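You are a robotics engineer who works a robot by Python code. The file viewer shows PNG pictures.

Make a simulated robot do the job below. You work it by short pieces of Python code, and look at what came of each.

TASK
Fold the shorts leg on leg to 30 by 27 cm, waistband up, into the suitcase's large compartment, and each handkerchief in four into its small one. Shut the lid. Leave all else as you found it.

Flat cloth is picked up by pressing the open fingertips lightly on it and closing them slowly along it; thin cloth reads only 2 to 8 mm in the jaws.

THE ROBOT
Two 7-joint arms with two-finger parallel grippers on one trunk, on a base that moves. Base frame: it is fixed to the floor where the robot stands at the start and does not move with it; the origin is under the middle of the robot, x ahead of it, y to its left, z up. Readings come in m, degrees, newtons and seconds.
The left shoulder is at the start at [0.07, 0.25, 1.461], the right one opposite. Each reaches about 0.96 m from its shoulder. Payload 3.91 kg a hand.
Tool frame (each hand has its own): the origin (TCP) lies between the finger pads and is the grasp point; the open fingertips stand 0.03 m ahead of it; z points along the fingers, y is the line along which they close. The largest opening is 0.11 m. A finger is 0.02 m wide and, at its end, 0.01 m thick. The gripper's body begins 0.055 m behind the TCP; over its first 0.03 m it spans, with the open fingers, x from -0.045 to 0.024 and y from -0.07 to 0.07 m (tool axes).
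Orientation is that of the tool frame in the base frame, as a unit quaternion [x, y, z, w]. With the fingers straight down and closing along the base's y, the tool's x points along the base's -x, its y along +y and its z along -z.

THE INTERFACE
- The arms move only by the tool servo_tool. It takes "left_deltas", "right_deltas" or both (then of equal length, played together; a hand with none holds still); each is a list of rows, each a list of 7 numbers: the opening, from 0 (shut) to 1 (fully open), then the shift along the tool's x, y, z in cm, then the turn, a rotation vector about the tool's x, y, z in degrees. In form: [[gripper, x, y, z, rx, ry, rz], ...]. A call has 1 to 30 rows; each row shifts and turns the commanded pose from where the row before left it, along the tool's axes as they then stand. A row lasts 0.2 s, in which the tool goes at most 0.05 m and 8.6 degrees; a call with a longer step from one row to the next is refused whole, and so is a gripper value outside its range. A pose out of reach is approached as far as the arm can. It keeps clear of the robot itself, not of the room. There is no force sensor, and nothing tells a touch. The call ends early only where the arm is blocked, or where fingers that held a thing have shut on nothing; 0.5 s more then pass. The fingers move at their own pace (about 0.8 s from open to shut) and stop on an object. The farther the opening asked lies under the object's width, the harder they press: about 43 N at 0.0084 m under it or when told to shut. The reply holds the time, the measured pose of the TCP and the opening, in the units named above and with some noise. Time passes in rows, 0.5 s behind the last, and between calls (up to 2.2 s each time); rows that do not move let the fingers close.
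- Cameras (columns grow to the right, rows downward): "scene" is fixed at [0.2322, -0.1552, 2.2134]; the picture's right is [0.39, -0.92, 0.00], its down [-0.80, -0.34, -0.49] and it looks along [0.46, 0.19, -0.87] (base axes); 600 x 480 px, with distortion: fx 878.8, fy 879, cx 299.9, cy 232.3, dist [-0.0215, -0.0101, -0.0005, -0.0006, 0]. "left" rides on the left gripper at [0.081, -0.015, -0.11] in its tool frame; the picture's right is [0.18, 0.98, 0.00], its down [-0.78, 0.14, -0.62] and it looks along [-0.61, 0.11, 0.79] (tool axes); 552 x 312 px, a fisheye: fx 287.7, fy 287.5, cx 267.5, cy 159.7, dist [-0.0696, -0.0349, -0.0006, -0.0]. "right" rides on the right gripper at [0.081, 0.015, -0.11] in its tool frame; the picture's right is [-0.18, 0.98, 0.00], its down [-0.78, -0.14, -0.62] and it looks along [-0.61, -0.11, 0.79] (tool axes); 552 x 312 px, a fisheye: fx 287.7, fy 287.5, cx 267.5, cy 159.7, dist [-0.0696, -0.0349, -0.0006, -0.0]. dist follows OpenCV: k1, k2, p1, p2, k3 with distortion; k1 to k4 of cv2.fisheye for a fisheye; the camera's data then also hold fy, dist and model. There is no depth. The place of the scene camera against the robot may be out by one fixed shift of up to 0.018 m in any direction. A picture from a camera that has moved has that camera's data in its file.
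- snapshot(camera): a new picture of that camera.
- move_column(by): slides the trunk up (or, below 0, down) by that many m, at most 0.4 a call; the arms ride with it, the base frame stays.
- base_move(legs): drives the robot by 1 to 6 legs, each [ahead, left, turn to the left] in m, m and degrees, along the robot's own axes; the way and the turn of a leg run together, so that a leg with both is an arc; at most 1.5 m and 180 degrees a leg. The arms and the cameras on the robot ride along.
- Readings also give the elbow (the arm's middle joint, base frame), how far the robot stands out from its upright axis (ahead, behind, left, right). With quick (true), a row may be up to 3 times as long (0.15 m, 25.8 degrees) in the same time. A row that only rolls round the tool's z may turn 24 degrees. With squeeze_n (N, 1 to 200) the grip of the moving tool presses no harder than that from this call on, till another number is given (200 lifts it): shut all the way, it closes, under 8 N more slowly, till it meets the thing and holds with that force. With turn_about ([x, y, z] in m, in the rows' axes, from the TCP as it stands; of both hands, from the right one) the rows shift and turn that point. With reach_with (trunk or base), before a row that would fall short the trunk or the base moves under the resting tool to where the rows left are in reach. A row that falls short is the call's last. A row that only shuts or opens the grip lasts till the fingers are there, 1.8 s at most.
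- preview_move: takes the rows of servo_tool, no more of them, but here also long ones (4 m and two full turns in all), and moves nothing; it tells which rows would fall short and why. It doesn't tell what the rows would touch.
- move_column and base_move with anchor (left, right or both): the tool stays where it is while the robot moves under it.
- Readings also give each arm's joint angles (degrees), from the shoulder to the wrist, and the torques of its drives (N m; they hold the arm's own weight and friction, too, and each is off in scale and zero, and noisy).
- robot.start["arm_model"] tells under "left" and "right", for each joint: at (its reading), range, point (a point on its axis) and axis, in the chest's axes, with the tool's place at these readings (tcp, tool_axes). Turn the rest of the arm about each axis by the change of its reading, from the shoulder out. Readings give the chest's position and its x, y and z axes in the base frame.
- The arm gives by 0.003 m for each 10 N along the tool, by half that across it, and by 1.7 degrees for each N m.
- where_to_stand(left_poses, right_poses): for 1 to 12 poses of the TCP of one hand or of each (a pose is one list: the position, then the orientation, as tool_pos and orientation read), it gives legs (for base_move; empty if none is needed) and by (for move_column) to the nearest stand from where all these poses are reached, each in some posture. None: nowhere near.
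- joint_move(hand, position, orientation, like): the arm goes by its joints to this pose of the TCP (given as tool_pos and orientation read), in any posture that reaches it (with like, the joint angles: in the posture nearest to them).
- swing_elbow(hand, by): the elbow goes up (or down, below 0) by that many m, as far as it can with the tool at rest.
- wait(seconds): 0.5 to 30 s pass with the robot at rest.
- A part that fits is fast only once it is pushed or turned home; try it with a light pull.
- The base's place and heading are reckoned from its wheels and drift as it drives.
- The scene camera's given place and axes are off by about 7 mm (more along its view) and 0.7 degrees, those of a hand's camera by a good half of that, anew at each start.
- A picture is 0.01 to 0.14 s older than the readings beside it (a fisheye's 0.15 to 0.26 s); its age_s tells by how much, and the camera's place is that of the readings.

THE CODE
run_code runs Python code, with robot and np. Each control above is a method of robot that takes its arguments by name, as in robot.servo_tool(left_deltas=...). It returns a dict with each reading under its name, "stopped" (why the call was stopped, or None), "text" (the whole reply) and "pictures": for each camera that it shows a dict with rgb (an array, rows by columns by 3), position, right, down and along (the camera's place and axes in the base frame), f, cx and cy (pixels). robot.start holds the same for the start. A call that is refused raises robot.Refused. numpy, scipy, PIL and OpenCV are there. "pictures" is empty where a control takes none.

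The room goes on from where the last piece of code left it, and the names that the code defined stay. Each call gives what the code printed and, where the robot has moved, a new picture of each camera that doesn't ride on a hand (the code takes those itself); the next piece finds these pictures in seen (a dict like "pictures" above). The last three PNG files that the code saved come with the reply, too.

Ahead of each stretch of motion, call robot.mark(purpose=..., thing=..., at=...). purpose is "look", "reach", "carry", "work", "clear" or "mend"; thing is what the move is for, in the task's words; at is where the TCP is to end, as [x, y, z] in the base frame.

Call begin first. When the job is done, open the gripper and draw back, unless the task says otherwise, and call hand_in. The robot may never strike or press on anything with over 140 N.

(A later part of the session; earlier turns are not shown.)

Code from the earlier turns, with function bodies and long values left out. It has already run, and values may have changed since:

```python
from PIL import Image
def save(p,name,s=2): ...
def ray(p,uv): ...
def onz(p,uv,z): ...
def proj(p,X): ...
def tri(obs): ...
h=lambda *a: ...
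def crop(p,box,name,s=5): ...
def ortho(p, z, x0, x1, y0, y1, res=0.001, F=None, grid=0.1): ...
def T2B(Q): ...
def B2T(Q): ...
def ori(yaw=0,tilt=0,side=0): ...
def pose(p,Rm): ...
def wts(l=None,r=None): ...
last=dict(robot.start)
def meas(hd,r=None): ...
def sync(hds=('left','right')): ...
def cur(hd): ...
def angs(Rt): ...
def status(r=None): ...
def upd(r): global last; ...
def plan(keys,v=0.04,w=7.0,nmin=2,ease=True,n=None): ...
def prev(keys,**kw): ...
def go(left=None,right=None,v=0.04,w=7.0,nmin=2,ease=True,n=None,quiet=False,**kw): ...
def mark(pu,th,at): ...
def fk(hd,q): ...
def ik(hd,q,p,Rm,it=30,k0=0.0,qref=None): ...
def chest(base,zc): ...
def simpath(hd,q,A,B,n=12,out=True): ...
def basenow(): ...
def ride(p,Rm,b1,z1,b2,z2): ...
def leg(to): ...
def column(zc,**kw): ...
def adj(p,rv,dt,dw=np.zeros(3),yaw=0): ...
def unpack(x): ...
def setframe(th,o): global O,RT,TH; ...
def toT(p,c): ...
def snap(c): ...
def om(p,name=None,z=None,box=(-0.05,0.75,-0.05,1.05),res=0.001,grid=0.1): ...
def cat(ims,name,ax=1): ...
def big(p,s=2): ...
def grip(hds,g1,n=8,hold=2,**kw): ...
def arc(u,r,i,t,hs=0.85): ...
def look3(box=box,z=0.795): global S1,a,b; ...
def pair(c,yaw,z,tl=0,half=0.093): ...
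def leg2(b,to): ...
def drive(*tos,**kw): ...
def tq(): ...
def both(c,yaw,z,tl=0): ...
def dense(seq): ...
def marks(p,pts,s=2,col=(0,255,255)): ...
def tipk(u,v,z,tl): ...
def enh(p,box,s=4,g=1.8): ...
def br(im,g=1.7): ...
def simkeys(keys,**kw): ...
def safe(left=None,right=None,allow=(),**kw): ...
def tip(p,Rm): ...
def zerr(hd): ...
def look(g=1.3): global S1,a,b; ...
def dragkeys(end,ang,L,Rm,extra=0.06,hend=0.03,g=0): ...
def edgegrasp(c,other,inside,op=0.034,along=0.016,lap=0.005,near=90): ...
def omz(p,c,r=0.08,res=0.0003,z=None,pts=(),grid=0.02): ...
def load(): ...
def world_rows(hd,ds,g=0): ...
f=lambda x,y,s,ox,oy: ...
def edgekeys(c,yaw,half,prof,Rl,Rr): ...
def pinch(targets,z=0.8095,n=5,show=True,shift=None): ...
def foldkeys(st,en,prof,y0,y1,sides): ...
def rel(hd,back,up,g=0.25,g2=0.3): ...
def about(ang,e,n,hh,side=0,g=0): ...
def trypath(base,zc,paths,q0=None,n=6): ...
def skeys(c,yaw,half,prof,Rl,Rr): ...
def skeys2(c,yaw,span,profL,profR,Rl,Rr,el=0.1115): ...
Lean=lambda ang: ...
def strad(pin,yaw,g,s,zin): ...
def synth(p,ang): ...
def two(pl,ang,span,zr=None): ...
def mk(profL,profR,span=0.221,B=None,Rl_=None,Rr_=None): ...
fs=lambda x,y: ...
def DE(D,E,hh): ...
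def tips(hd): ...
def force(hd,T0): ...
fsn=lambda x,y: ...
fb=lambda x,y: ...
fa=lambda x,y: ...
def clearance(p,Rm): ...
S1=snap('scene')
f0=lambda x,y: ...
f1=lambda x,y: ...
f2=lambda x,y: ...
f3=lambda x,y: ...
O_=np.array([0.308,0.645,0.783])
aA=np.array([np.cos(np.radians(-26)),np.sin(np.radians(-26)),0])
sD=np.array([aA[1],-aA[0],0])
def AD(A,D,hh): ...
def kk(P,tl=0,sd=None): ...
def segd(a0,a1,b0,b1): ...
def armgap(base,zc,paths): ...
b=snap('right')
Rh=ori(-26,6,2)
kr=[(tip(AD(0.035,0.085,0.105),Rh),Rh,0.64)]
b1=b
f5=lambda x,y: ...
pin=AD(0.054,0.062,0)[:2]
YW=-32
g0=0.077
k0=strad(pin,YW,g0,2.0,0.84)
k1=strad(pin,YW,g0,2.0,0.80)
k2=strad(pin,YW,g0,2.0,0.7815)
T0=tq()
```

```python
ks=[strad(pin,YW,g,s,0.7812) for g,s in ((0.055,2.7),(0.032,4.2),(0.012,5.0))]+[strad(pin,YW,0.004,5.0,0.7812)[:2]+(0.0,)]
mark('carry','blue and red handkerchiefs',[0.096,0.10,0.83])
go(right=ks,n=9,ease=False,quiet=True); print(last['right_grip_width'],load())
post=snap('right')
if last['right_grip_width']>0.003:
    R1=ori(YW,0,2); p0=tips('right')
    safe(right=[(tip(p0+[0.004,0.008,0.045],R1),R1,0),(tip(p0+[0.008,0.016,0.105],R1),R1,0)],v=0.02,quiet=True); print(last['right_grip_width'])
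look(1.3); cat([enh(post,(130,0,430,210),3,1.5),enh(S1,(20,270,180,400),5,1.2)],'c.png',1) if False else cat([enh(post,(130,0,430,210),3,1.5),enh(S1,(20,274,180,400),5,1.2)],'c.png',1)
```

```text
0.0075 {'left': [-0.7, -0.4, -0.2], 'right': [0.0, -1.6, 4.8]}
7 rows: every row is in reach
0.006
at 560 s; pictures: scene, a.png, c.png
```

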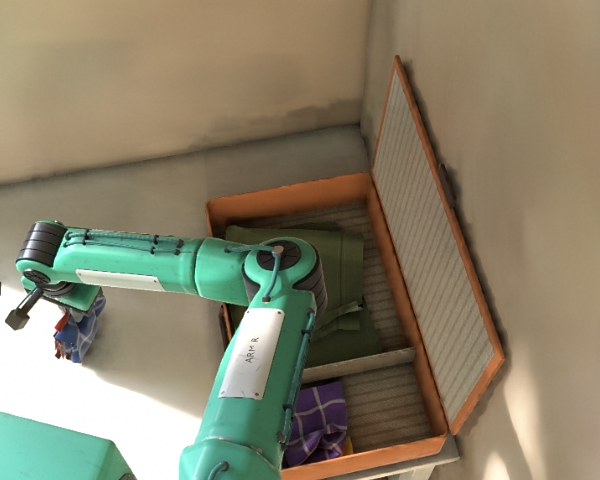

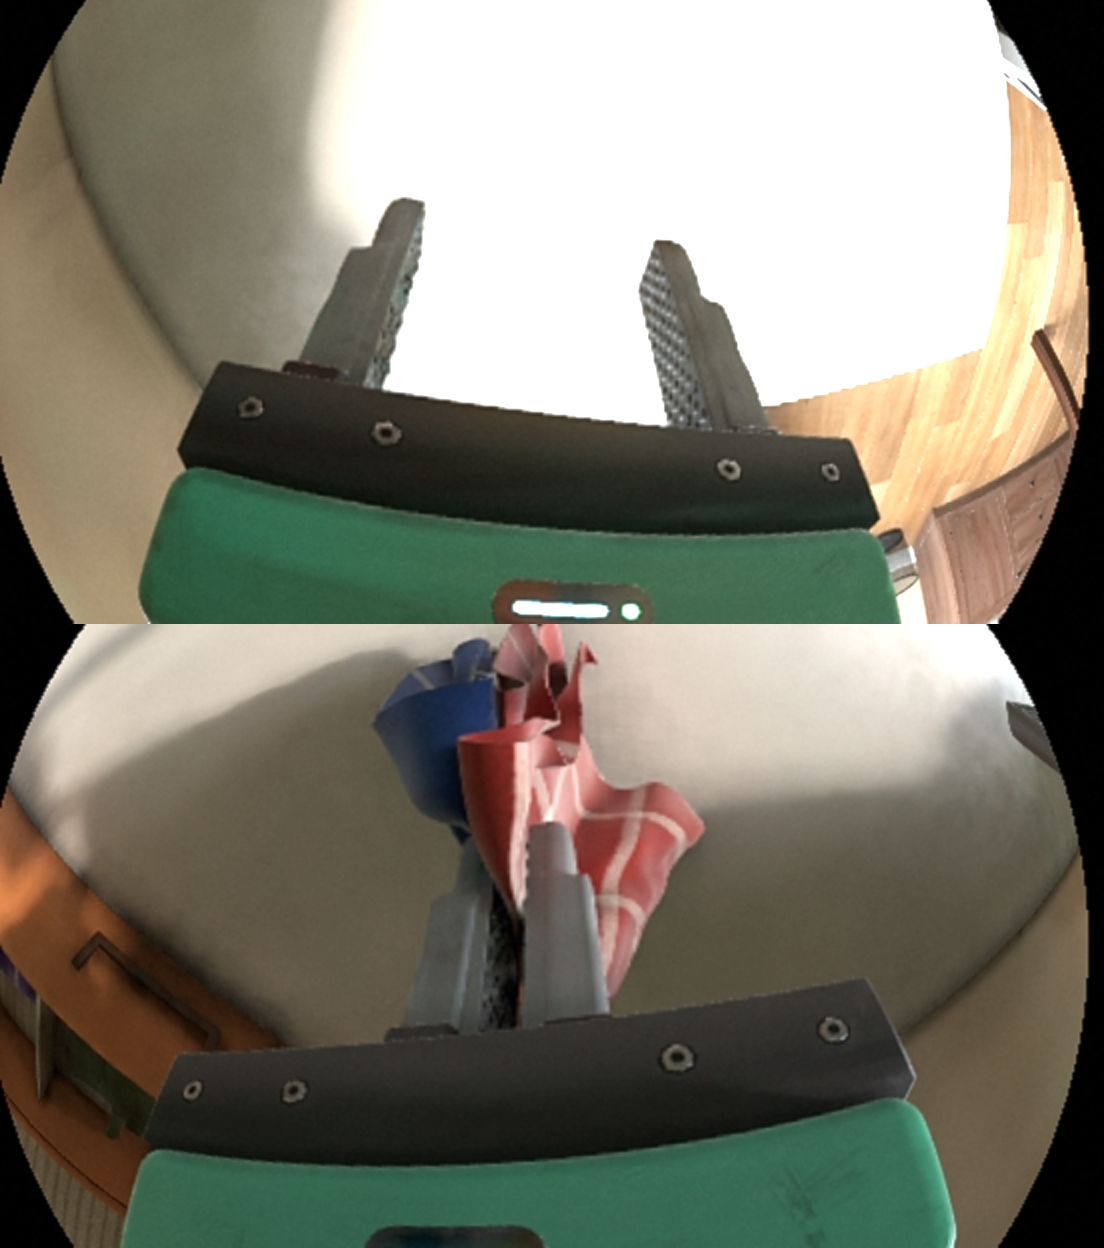

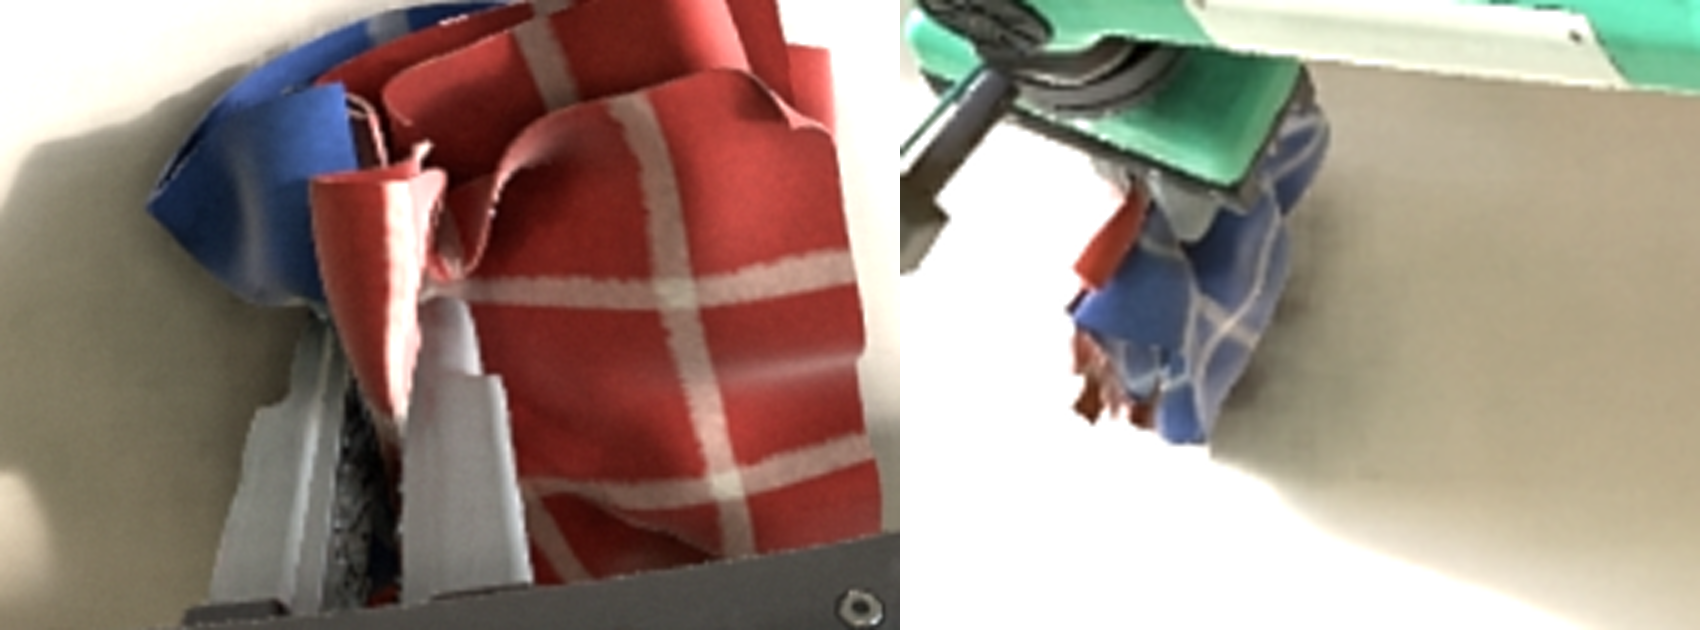

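```python
def PK(v_,z_,sd,u_=0.096,g=0): R_=ori(0,0,sd); return (tip([u_,v_,z_],R_),R_,g)
place=[PK(0.225,0.985,-6),PK(0.215,0.905,-10),PK(0.19,0.875,-15),PK(0.155,0.85,-20),PK(0.127,0.825,-24),PK(0.11,0.805,-26)]
for base in ([-0.225,0.722,-50],[-0.22,0.732,-50],[-0.20,0.70,-50],[-0.20,0.70,-56]):
    print(base,np.hypot(base[0]-0.046,base[1]-0.955).round(3),trypath(base,1.33,dict(right=place)))
```

```text
[-0.225, 0.722, -50] 0.357 {'right': (np.float64(0.0), 2, 2, np.float64(0.14))}
[-0.22, 0.732, -50] 0.347 {'right': (np.float64(0.0), 3, 2, np.float64(0.14))}
[-0.2, 0.7, -50] 0.354 {'right': (np.float64(0.0), 4, 2, np.float64(0.11))}
[-0.2, 0.7, -56] 0.354 {'right': (np.float64(0.157), 6, 2, np.float64(0.13))}
at 560 s; pictures: none, as the robot has not moved
```

```python
p0=tips('right'); R1=ori(-12,0,0)
safe(right=[(tip([p0[0]-0.01,p0[1],0.985],R1),R1,0)],v=0.03,quiet=True)
drive([-0.224,0.728,-50])
print(tips('right'),tips('left'),last['right_grip_width'])
S1=snap('scene'); om(S1,'o.png',box=(-0.05,0.35,-0.02,0.4),res=0.0005,grid=0.05,z=0.80)
```

```text
5 rows: every row is in reach
left T [0.2342 0.6038 0.9606] ang [39.3  0.1 -3. ] err mm [0. 0. 0.] grip 0.065 elbow [0.4  0.91 1.29] q [79.6, 64.0, -113.0, 132.1, -119.6, 69.3, -15.4]
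right T [0.1643 0.4582 1.0152] ang [-36.9   0.1   0.1] err mm [0. 0. 0.] grip 0.006 elbow [-0.11  0.21  1.26] q [80.7, 1.0, -98.8, 95.3, 79.5, -81.9, 82.3]
base [-0.2263  0.7239] -50.1 chest z 1.3293 out [0.53, 0.29, 0.68, 0.31] t 563.4 stopped None
[0.1644 0.4582 0.9852] [0.2352 0.6027 0.9306] 0.006
at 563 s; pictures: scene, o.png
```

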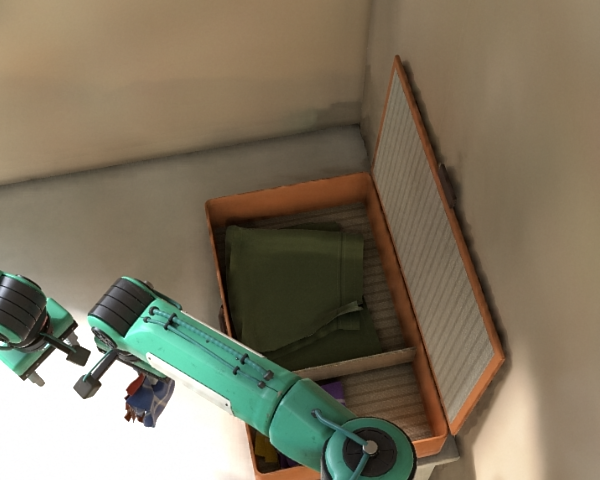

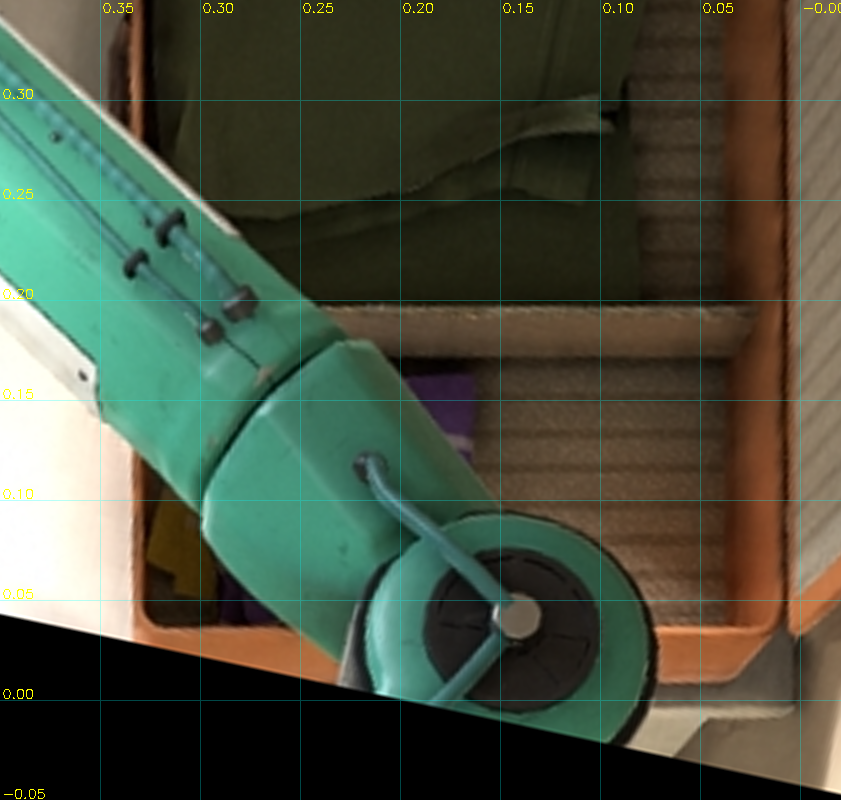

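```python
status()
import inspect
print([(np.round(k[0],3),k[2]) for k in place])
look(1.0)
```

```text
left T [0.2342 0.6038 0.9606] ang [39.3  0.1 -3. ] err mm [0. 0. 0.] grip 0.065 elbow [0.4  0.91 1.29] q [79.6, 64.0, -113.0, 132.1, -119.6, 69.3, -15.4]
right T [0.1643 0.4582 1.0152] ang [-36.9   0.1   0.1] err mm [0. 0. 0.] grip 0.006 elbow [-0.11  0.21  1.26] q [80.7, 1.0, -98.8, 95.3, 79.5, -81.9, 82.3]
base [-0.2263  0.7239] -50.1 chest z 1.3293 out [0.53, 0.29, 0.68, 0.31] t 563.4 stopped None
[(array([0.096, 0.228, 1.015]), 0), (array([0.096, 0.22 , 0.935]), 0), (array([0.096, 0.198, 0.904]), 0), (array([0.096, 0.165, 0.878]), 0), (array([0.096, 0.139, 0.852]), 0), (array([0.096, 0.123, 0.832]), 0)]
at 564 s; pictures: a.png
```

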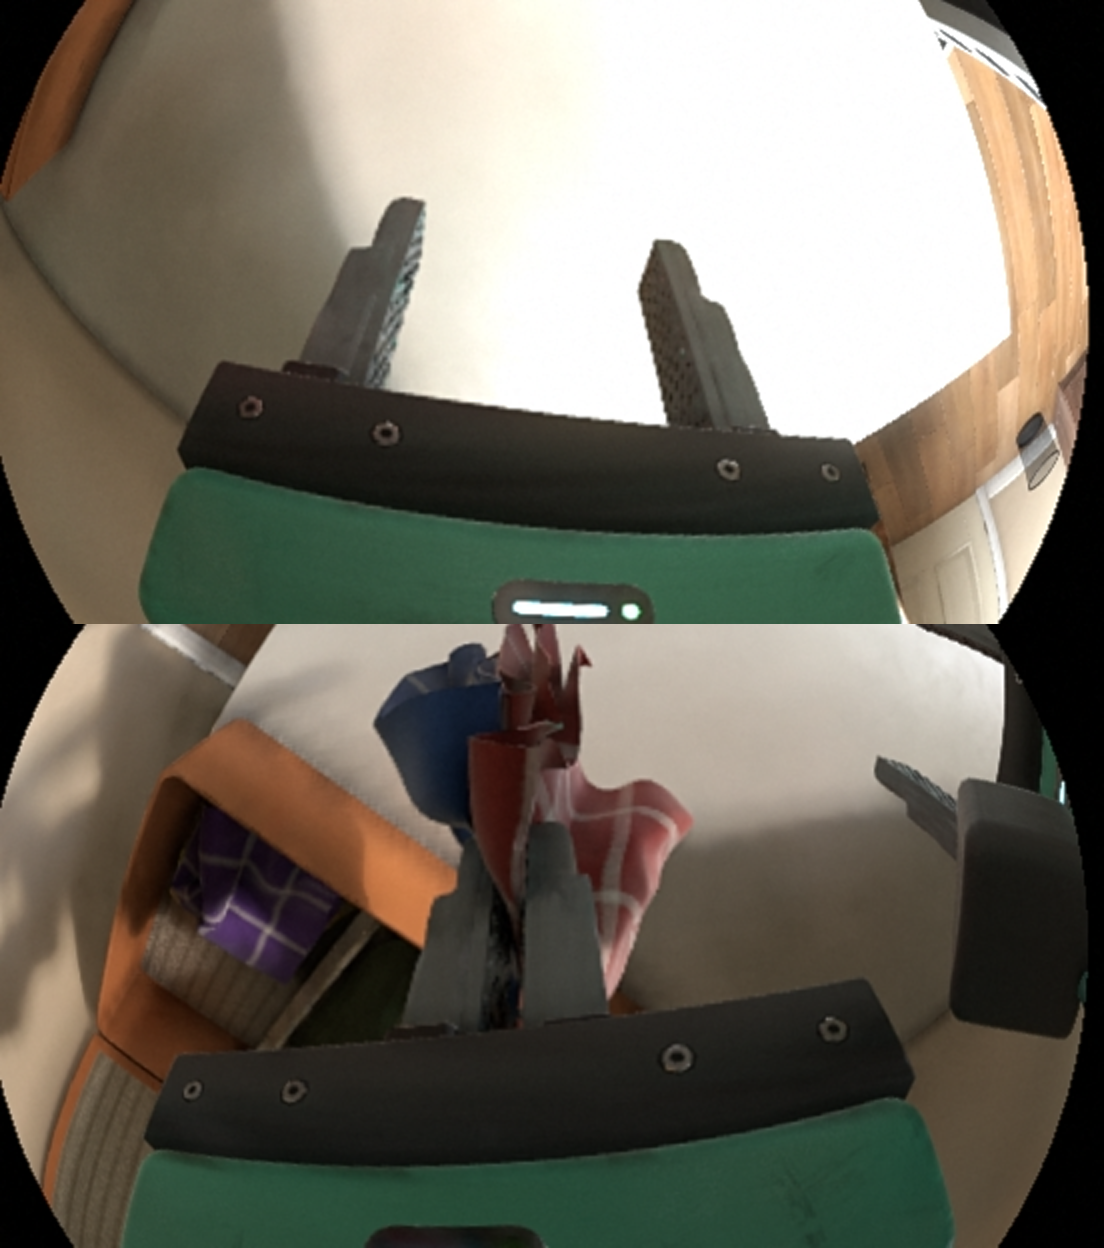

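```python
Image.fromarray(big(S1)).save('s.png') if isinstance(big(S1),np.ndarray) else big(S1).save('s.png')
print(type(big(S1)))
o=om(b,z=0.879,box=(-0.1,0.4,-0.05,0.55),res=0.0007,grid=0.05); Image.fromarray(o).save('o.png')
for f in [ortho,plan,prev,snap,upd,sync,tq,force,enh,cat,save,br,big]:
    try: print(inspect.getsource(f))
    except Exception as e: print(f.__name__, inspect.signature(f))
```

```text
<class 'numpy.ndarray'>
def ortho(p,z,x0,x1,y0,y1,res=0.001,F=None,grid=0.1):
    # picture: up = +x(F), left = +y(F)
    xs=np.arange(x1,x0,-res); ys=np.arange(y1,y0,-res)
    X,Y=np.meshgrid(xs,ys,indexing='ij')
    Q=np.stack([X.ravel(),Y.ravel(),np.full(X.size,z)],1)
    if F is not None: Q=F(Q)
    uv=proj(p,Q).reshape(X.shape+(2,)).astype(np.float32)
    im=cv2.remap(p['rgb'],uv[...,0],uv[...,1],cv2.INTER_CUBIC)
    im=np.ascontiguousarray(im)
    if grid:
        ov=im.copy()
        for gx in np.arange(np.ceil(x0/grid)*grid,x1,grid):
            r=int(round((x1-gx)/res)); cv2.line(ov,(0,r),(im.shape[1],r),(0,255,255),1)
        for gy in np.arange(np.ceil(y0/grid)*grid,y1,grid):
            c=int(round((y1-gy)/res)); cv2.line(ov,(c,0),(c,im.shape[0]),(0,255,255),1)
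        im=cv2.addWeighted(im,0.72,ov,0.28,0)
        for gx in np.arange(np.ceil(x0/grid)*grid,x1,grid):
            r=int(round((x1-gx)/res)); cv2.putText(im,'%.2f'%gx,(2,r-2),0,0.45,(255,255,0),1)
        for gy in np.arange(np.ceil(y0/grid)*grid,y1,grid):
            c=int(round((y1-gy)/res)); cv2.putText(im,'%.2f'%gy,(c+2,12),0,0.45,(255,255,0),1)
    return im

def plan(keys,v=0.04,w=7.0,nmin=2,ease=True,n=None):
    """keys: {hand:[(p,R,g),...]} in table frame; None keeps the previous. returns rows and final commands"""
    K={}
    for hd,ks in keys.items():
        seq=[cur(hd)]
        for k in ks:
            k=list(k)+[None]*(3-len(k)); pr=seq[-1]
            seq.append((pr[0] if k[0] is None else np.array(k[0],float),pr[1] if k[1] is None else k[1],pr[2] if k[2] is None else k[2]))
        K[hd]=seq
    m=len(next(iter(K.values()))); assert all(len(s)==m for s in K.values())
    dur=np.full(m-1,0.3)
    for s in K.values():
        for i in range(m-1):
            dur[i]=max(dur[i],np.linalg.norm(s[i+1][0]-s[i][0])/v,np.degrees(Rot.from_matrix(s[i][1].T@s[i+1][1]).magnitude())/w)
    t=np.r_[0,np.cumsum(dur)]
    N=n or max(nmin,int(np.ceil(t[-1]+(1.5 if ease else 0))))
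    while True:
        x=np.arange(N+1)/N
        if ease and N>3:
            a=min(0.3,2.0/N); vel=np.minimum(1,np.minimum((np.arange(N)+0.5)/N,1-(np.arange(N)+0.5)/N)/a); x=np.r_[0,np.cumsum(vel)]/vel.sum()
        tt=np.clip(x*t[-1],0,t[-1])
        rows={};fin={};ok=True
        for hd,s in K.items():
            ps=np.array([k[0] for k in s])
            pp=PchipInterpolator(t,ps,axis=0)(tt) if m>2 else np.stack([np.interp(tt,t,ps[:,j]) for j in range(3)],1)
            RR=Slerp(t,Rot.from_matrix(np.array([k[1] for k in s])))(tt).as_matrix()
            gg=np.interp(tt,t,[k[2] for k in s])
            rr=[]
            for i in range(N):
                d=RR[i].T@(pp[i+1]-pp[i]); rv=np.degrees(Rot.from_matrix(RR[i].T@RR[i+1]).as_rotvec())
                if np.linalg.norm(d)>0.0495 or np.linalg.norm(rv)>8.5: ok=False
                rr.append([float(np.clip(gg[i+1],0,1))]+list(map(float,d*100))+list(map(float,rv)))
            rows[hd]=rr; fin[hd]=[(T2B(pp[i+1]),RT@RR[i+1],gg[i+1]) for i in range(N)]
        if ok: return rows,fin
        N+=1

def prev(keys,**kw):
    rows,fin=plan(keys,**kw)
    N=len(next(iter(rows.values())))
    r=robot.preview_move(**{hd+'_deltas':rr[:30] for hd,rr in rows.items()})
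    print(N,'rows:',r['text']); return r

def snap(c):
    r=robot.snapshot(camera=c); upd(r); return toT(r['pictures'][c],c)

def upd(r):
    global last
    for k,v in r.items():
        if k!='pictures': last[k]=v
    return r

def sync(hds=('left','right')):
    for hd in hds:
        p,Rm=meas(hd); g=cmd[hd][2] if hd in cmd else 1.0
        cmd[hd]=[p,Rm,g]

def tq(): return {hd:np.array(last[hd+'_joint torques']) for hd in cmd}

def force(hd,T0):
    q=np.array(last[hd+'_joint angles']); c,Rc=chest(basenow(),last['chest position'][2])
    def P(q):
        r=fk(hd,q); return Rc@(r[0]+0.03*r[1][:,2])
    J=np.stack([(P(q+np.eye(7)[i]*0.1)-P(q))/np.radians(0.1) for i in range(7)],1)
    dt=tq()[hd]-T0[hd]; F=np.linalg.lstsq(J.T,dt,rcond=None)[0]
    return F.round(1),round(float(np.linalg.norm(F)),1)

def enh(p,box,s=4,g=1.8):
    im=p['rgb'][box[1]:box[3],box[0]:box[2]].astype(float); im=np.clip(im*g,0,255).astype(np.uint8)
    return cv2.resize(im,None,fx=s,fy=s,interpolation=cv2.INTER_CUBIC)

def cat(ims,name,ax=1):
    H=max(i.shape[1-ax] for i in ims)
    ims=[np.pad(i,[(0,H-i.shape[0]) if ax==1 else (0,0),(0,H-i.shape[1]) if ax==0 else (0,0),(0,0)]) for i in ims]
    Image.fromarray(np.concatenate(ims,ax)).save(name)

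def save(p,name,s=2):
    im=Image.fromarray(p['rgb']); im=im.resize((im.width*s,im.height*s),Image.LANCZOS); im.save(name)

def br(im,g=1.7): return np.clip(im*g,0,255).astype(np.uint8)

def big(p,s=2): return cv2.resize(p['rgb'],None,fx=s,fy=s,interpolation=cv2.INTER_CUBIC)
at 564 s; pictures: s.png, o.png
```

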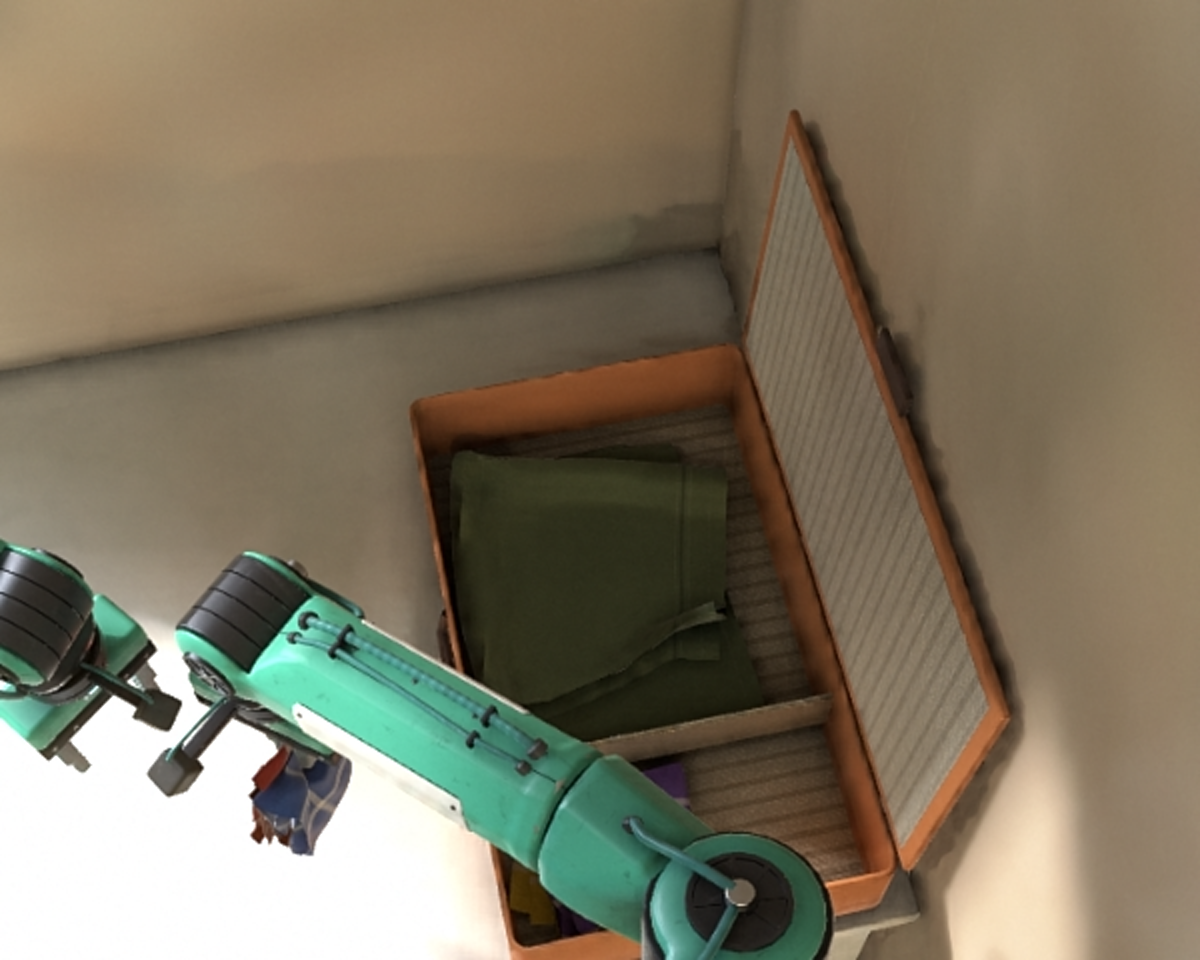

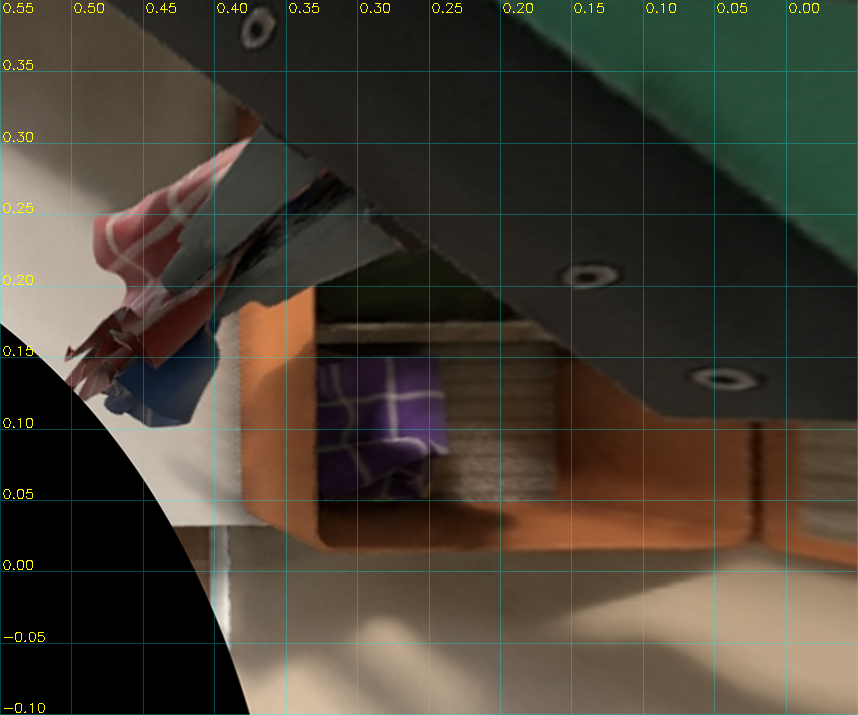

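```python
mark('carry','blue and red handkerchiefs, folded in four, into the small compartment',list(place[-1][0]))
print(simkeys({'right':place}))
ok=safe(right=place[:1],allow=('case',),v=0.04,w=7)
look(1.2)
Image.fromarray(big(S1)).save('s.png')
```

```text
{'right': {'minv': np.float64(0.137), 'minz': np.float64(1.21), 'err': np.float64(0.0), 'q': [73.0, 16.0, -116.0, 71.0, 55.0, -64.0, 25.0], 'bad': []}}
8 rows: every row is in reach
left T [0.2346 0.6038 0.9602] ang [39.3  0.1 -3. ] err mm [ 0.4 -0.1 -0.4] grip 0.065 elbow [0.4  0.91 1.29] q [79.7, 64.1, -113.0, 132.1, -119.5, 69.3, -15.6]
right T [0.0967 0.2278 1.015 ] ang [-0.   0.  -5.9] err mm [ 0.7 -0.4  0.2] grip 0.006 elbow [-0.24  0.13  1.3 ] q [86.4, 23.9, -103.4, 95.9, 79.3, -77.7, 24.2]
base [-0.2263  0.7239] -50.1 chest z 1.3285 out [0.64, 0.29, 0.68, 0.47] t 565.8 stopped None
at 566 s; pictures: scene, a.png, s.png
```

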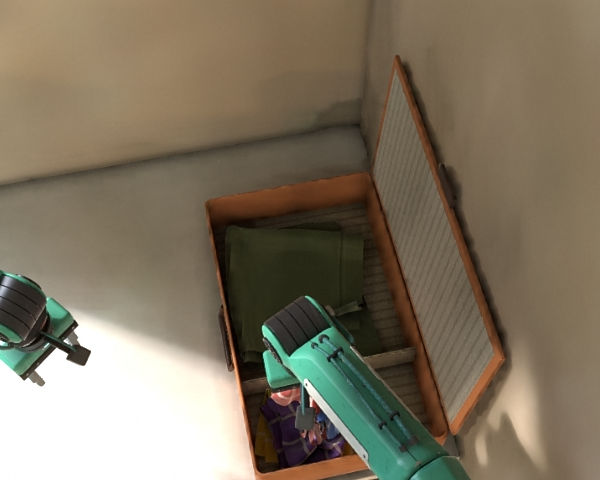

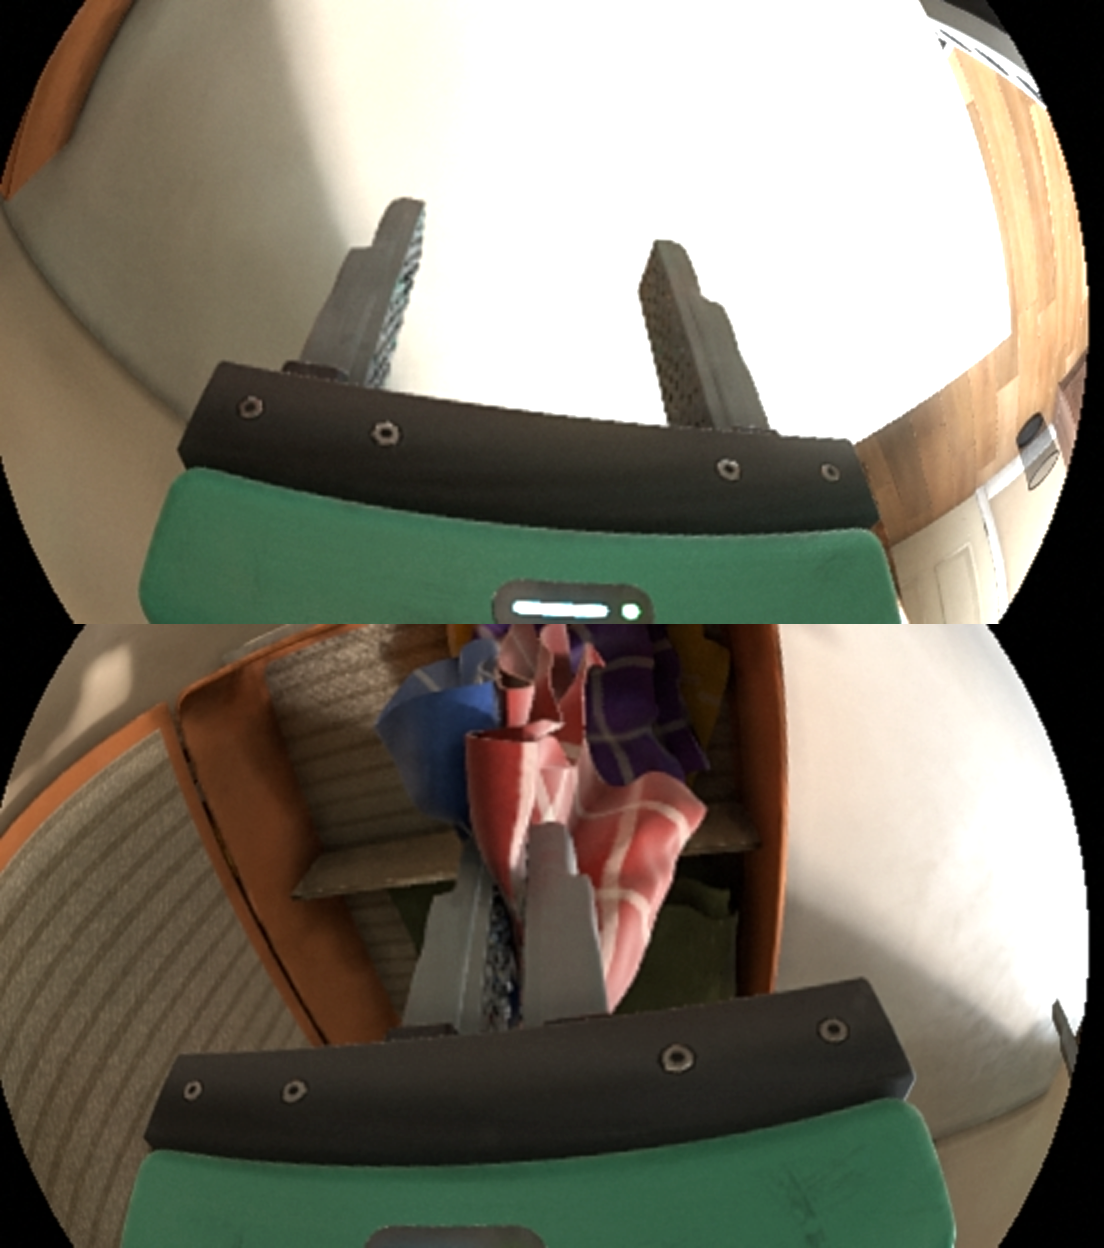

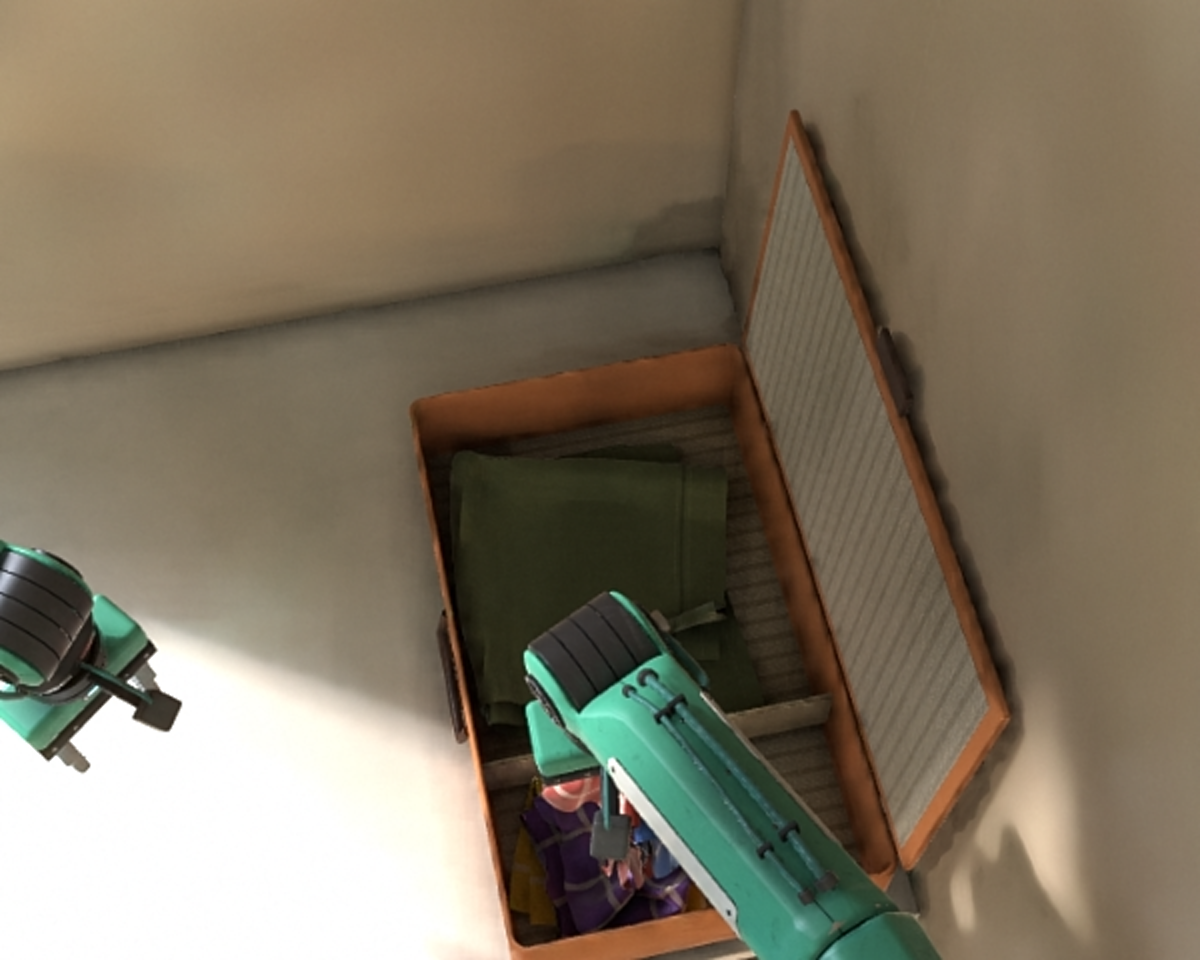

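```python
cat([enh(S1,(240,370,380,480),7,1.6),enh(b,(170,0,380,200),4,1.2)],'z.png')
for uv in [(313,445),(318,441),(331,438),(287,403)]:
    print(uv,[onz(S1,np.array([uv],float),z).round(3).tolist() for z in (0.91,0.94,0.97)])
for uv in [(271,0),(301,19),(233,9),(352,92),(189,50)]:
    print(uv,[onz(b,np.array([uv],float),z).round(3).tolist() for z in (0.91,0.94,0.97)])
o=om(b,z=0.84,box=(-0.05,0.3,-0.05,0.45),res=0.0006,grid=0.05); Image.fromarray(o).save('o.png')
```

```text
(313, 445) [[[0.034, 0.239, 0.91]], [[0.025, 0.241, 0.94]], [[0.017, 0.243, 0.97]]]
(318, 441) [[[0.038, 0.23, 0.91]], [[0.03, 0.233, 0.94]], [[0.021, 0.235, 0.97]]]
(331, 438) [[[0.039, 0.21, 0.91]], [[0.03, 0.213, 0.94]], [[0.022, 0.216, 0.97]]]
(287, 403) [[[0.106, 0.264, 0.91]], [[0.096, 0.266, 0.94]], [[0.086, 0.267, 0.97]]]
(271, 0) [[[0.039, 0.231, 0.91]], [[0.036, 0.234, 0.94]], [[0.033, 0.238, 0.97]]]
(301, 19) [[[0.057, 0.25, 0.91]], [[0.052, 0.251, 0.94]], [[0.046, 0.251, 0.97]]]
(233, 9) [[[0.041, 0.202, 0.91]], [[0.038, 0.209, 0.94]], [[0.035, 0.217, 0.97]]]
(352, 92) [[[0.122, 0.284, 0.91]], [[0.107, 0.28, 0.94]], [[0.093, 0.276, 0.97]]]
(189, 50) [[[0.067, 0.158, 0.91]], [[0.06, 0.172, 0.94]], [[0.053, 0.186, 0.97]]]
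at 566 s; pictures: z.png, o.png
```

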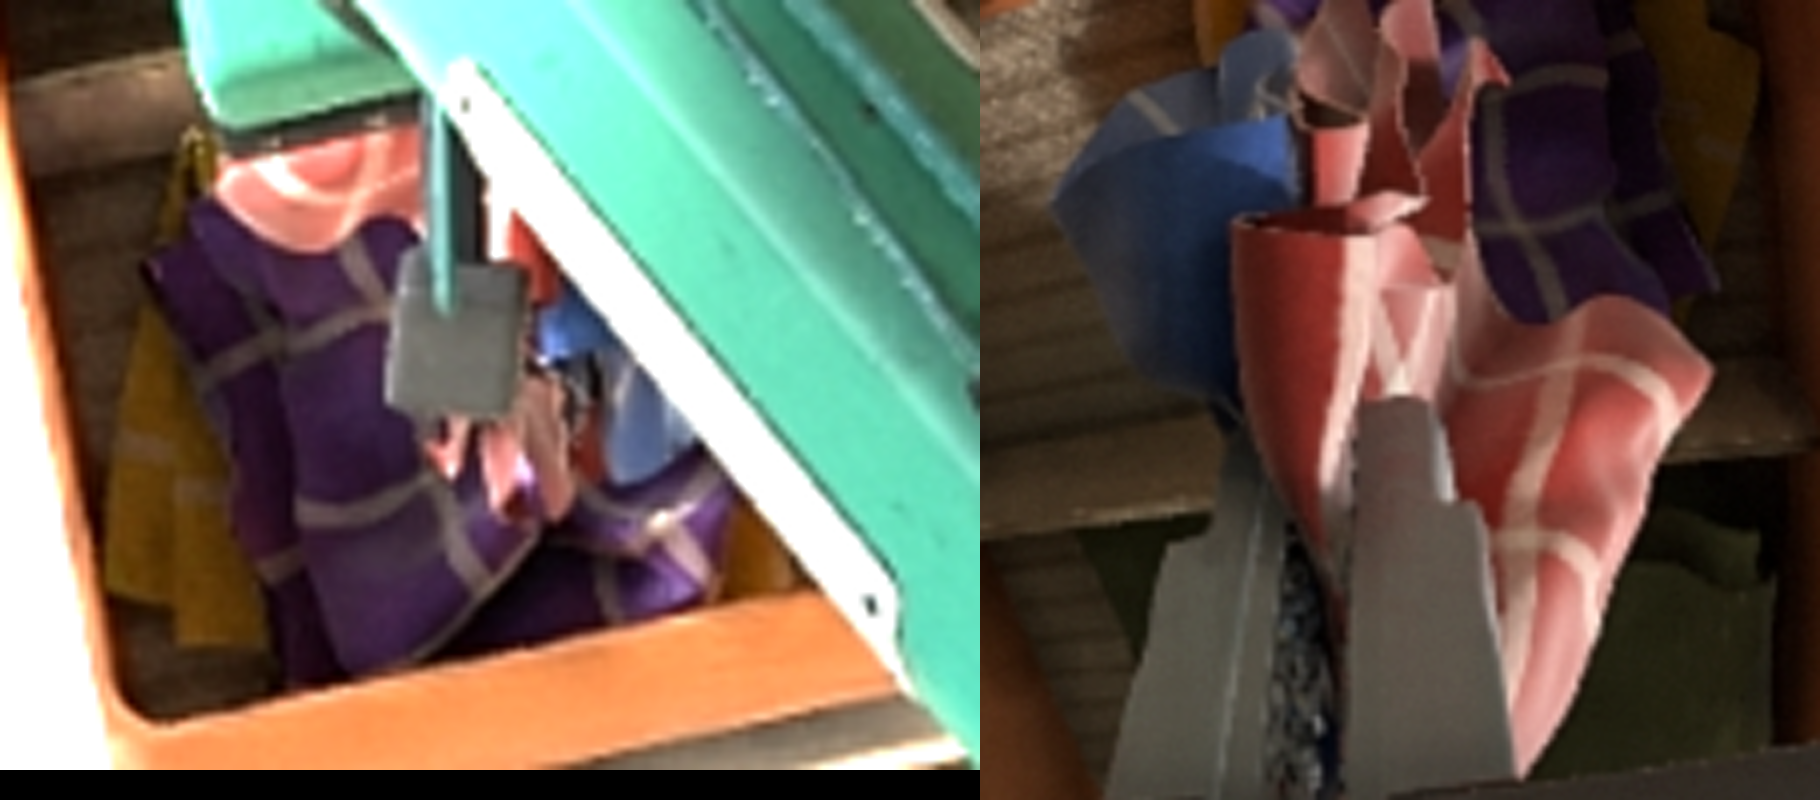

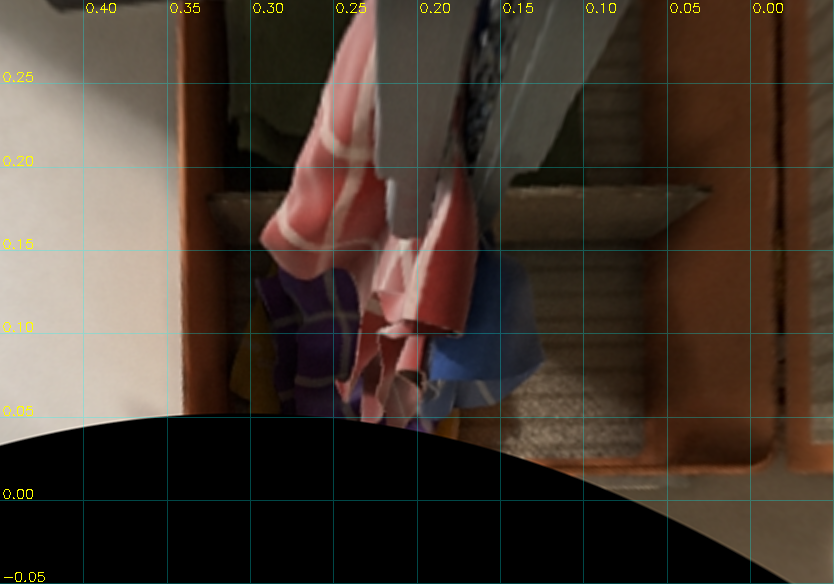

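```python
U=0.093
pl=[PK(0.215,0.905,-10,U),PK(0.19,0.875,-15,U),PK(0.155,0.85,-20,U),PK(0.127,0.825,-24,U),PK(0.11,0.808,-26,U)]
T0=tq()
ok=safe(right=pl,allow=('case',),v=0.018,w=3)
print(force('right',T0))
look(1.3)
Image.fromarray(br(big(S1),1.3)).save('s.png')
```

```text
14 rows: every row is in reach
left T [0.2346 0.6038 0.9601] ang [39.3  0.1 -3. ] err mm [ 0.4 -0.1 -0.5] grip 0.065 elbow [0.4  0.91 1.29] q [79.6, 64.1, -113.0, 132.1, -119.7, 69.2, -15.5]
right T [0.0937 0.1228 0.835 ] ang [  0.1  -0.1 -25.7] err mm [ 0.7 -0.3  0. ] grip 0.006 elbow [-0.21  0.16  1.21] q [73.9, 17.2, -116.0, 74.1, 53.9, -65.5, 26.3]
base [-0.2263  0.7239] -50.1 chest z 1.3295 out [0.7, 0.29, 0.68, 0.44] t 569.9 stopped None
(array([ 1.6, -1.6, -2.3]), 3.2)
at 570 s; pictures: scene, a.png, s.png
```

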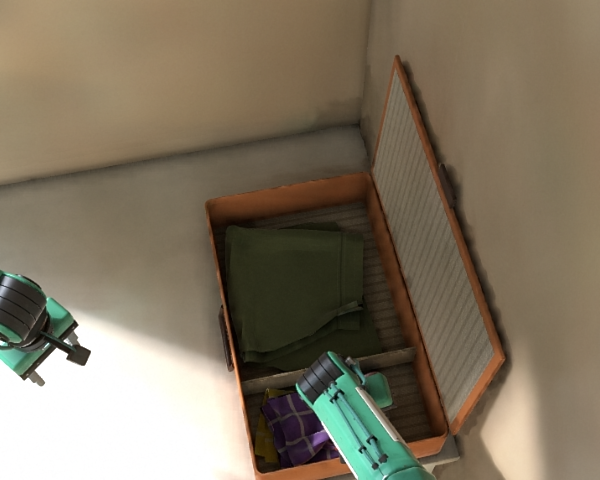

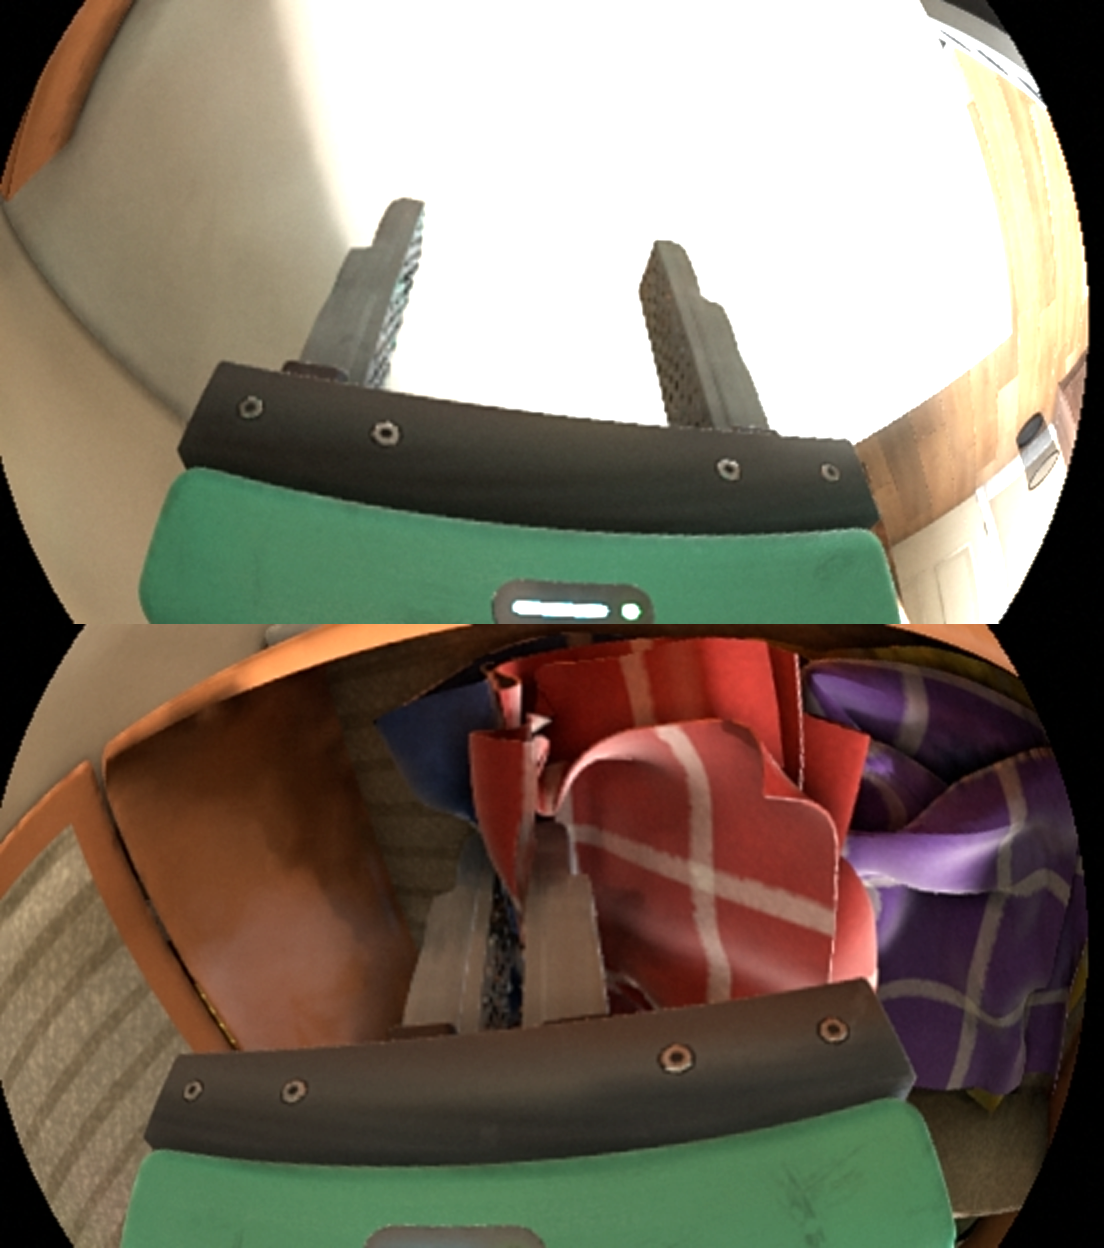

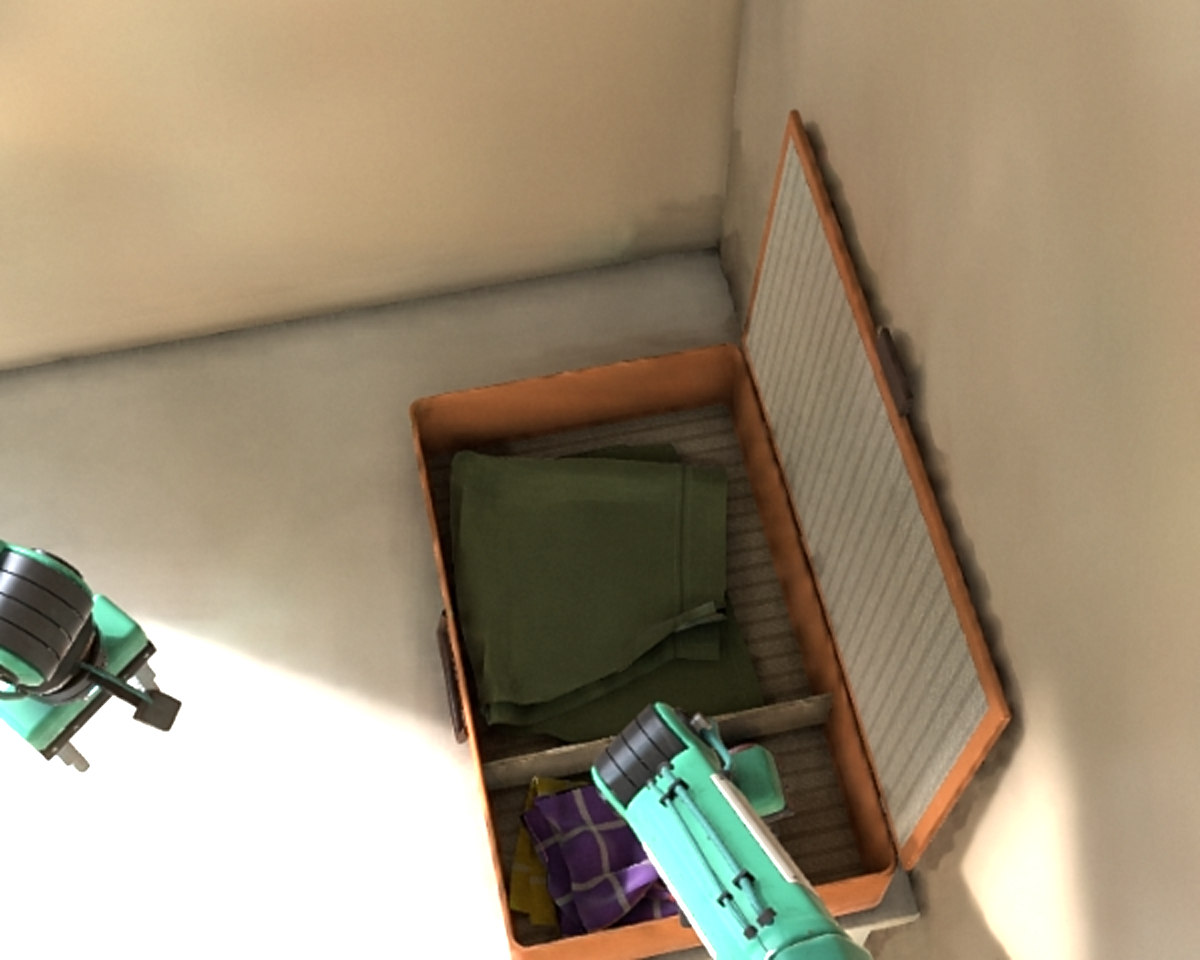

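```python
o1=om(b,z=0.82,box=(-0.02,0.2,0.0,0.34),res=0.0004,grid=0.025)
o2=om(b,z=0.79,box=(-0.02,0.2,0.0,0.34),res=0.0004,grid=0.025)
cat([br(o1,1.3),br(o2,1.5)],'o.png',0)
print(tips('right'))
```

```text
[0.093 0.11  0.808]
at 570 s; pictures: o.png
```

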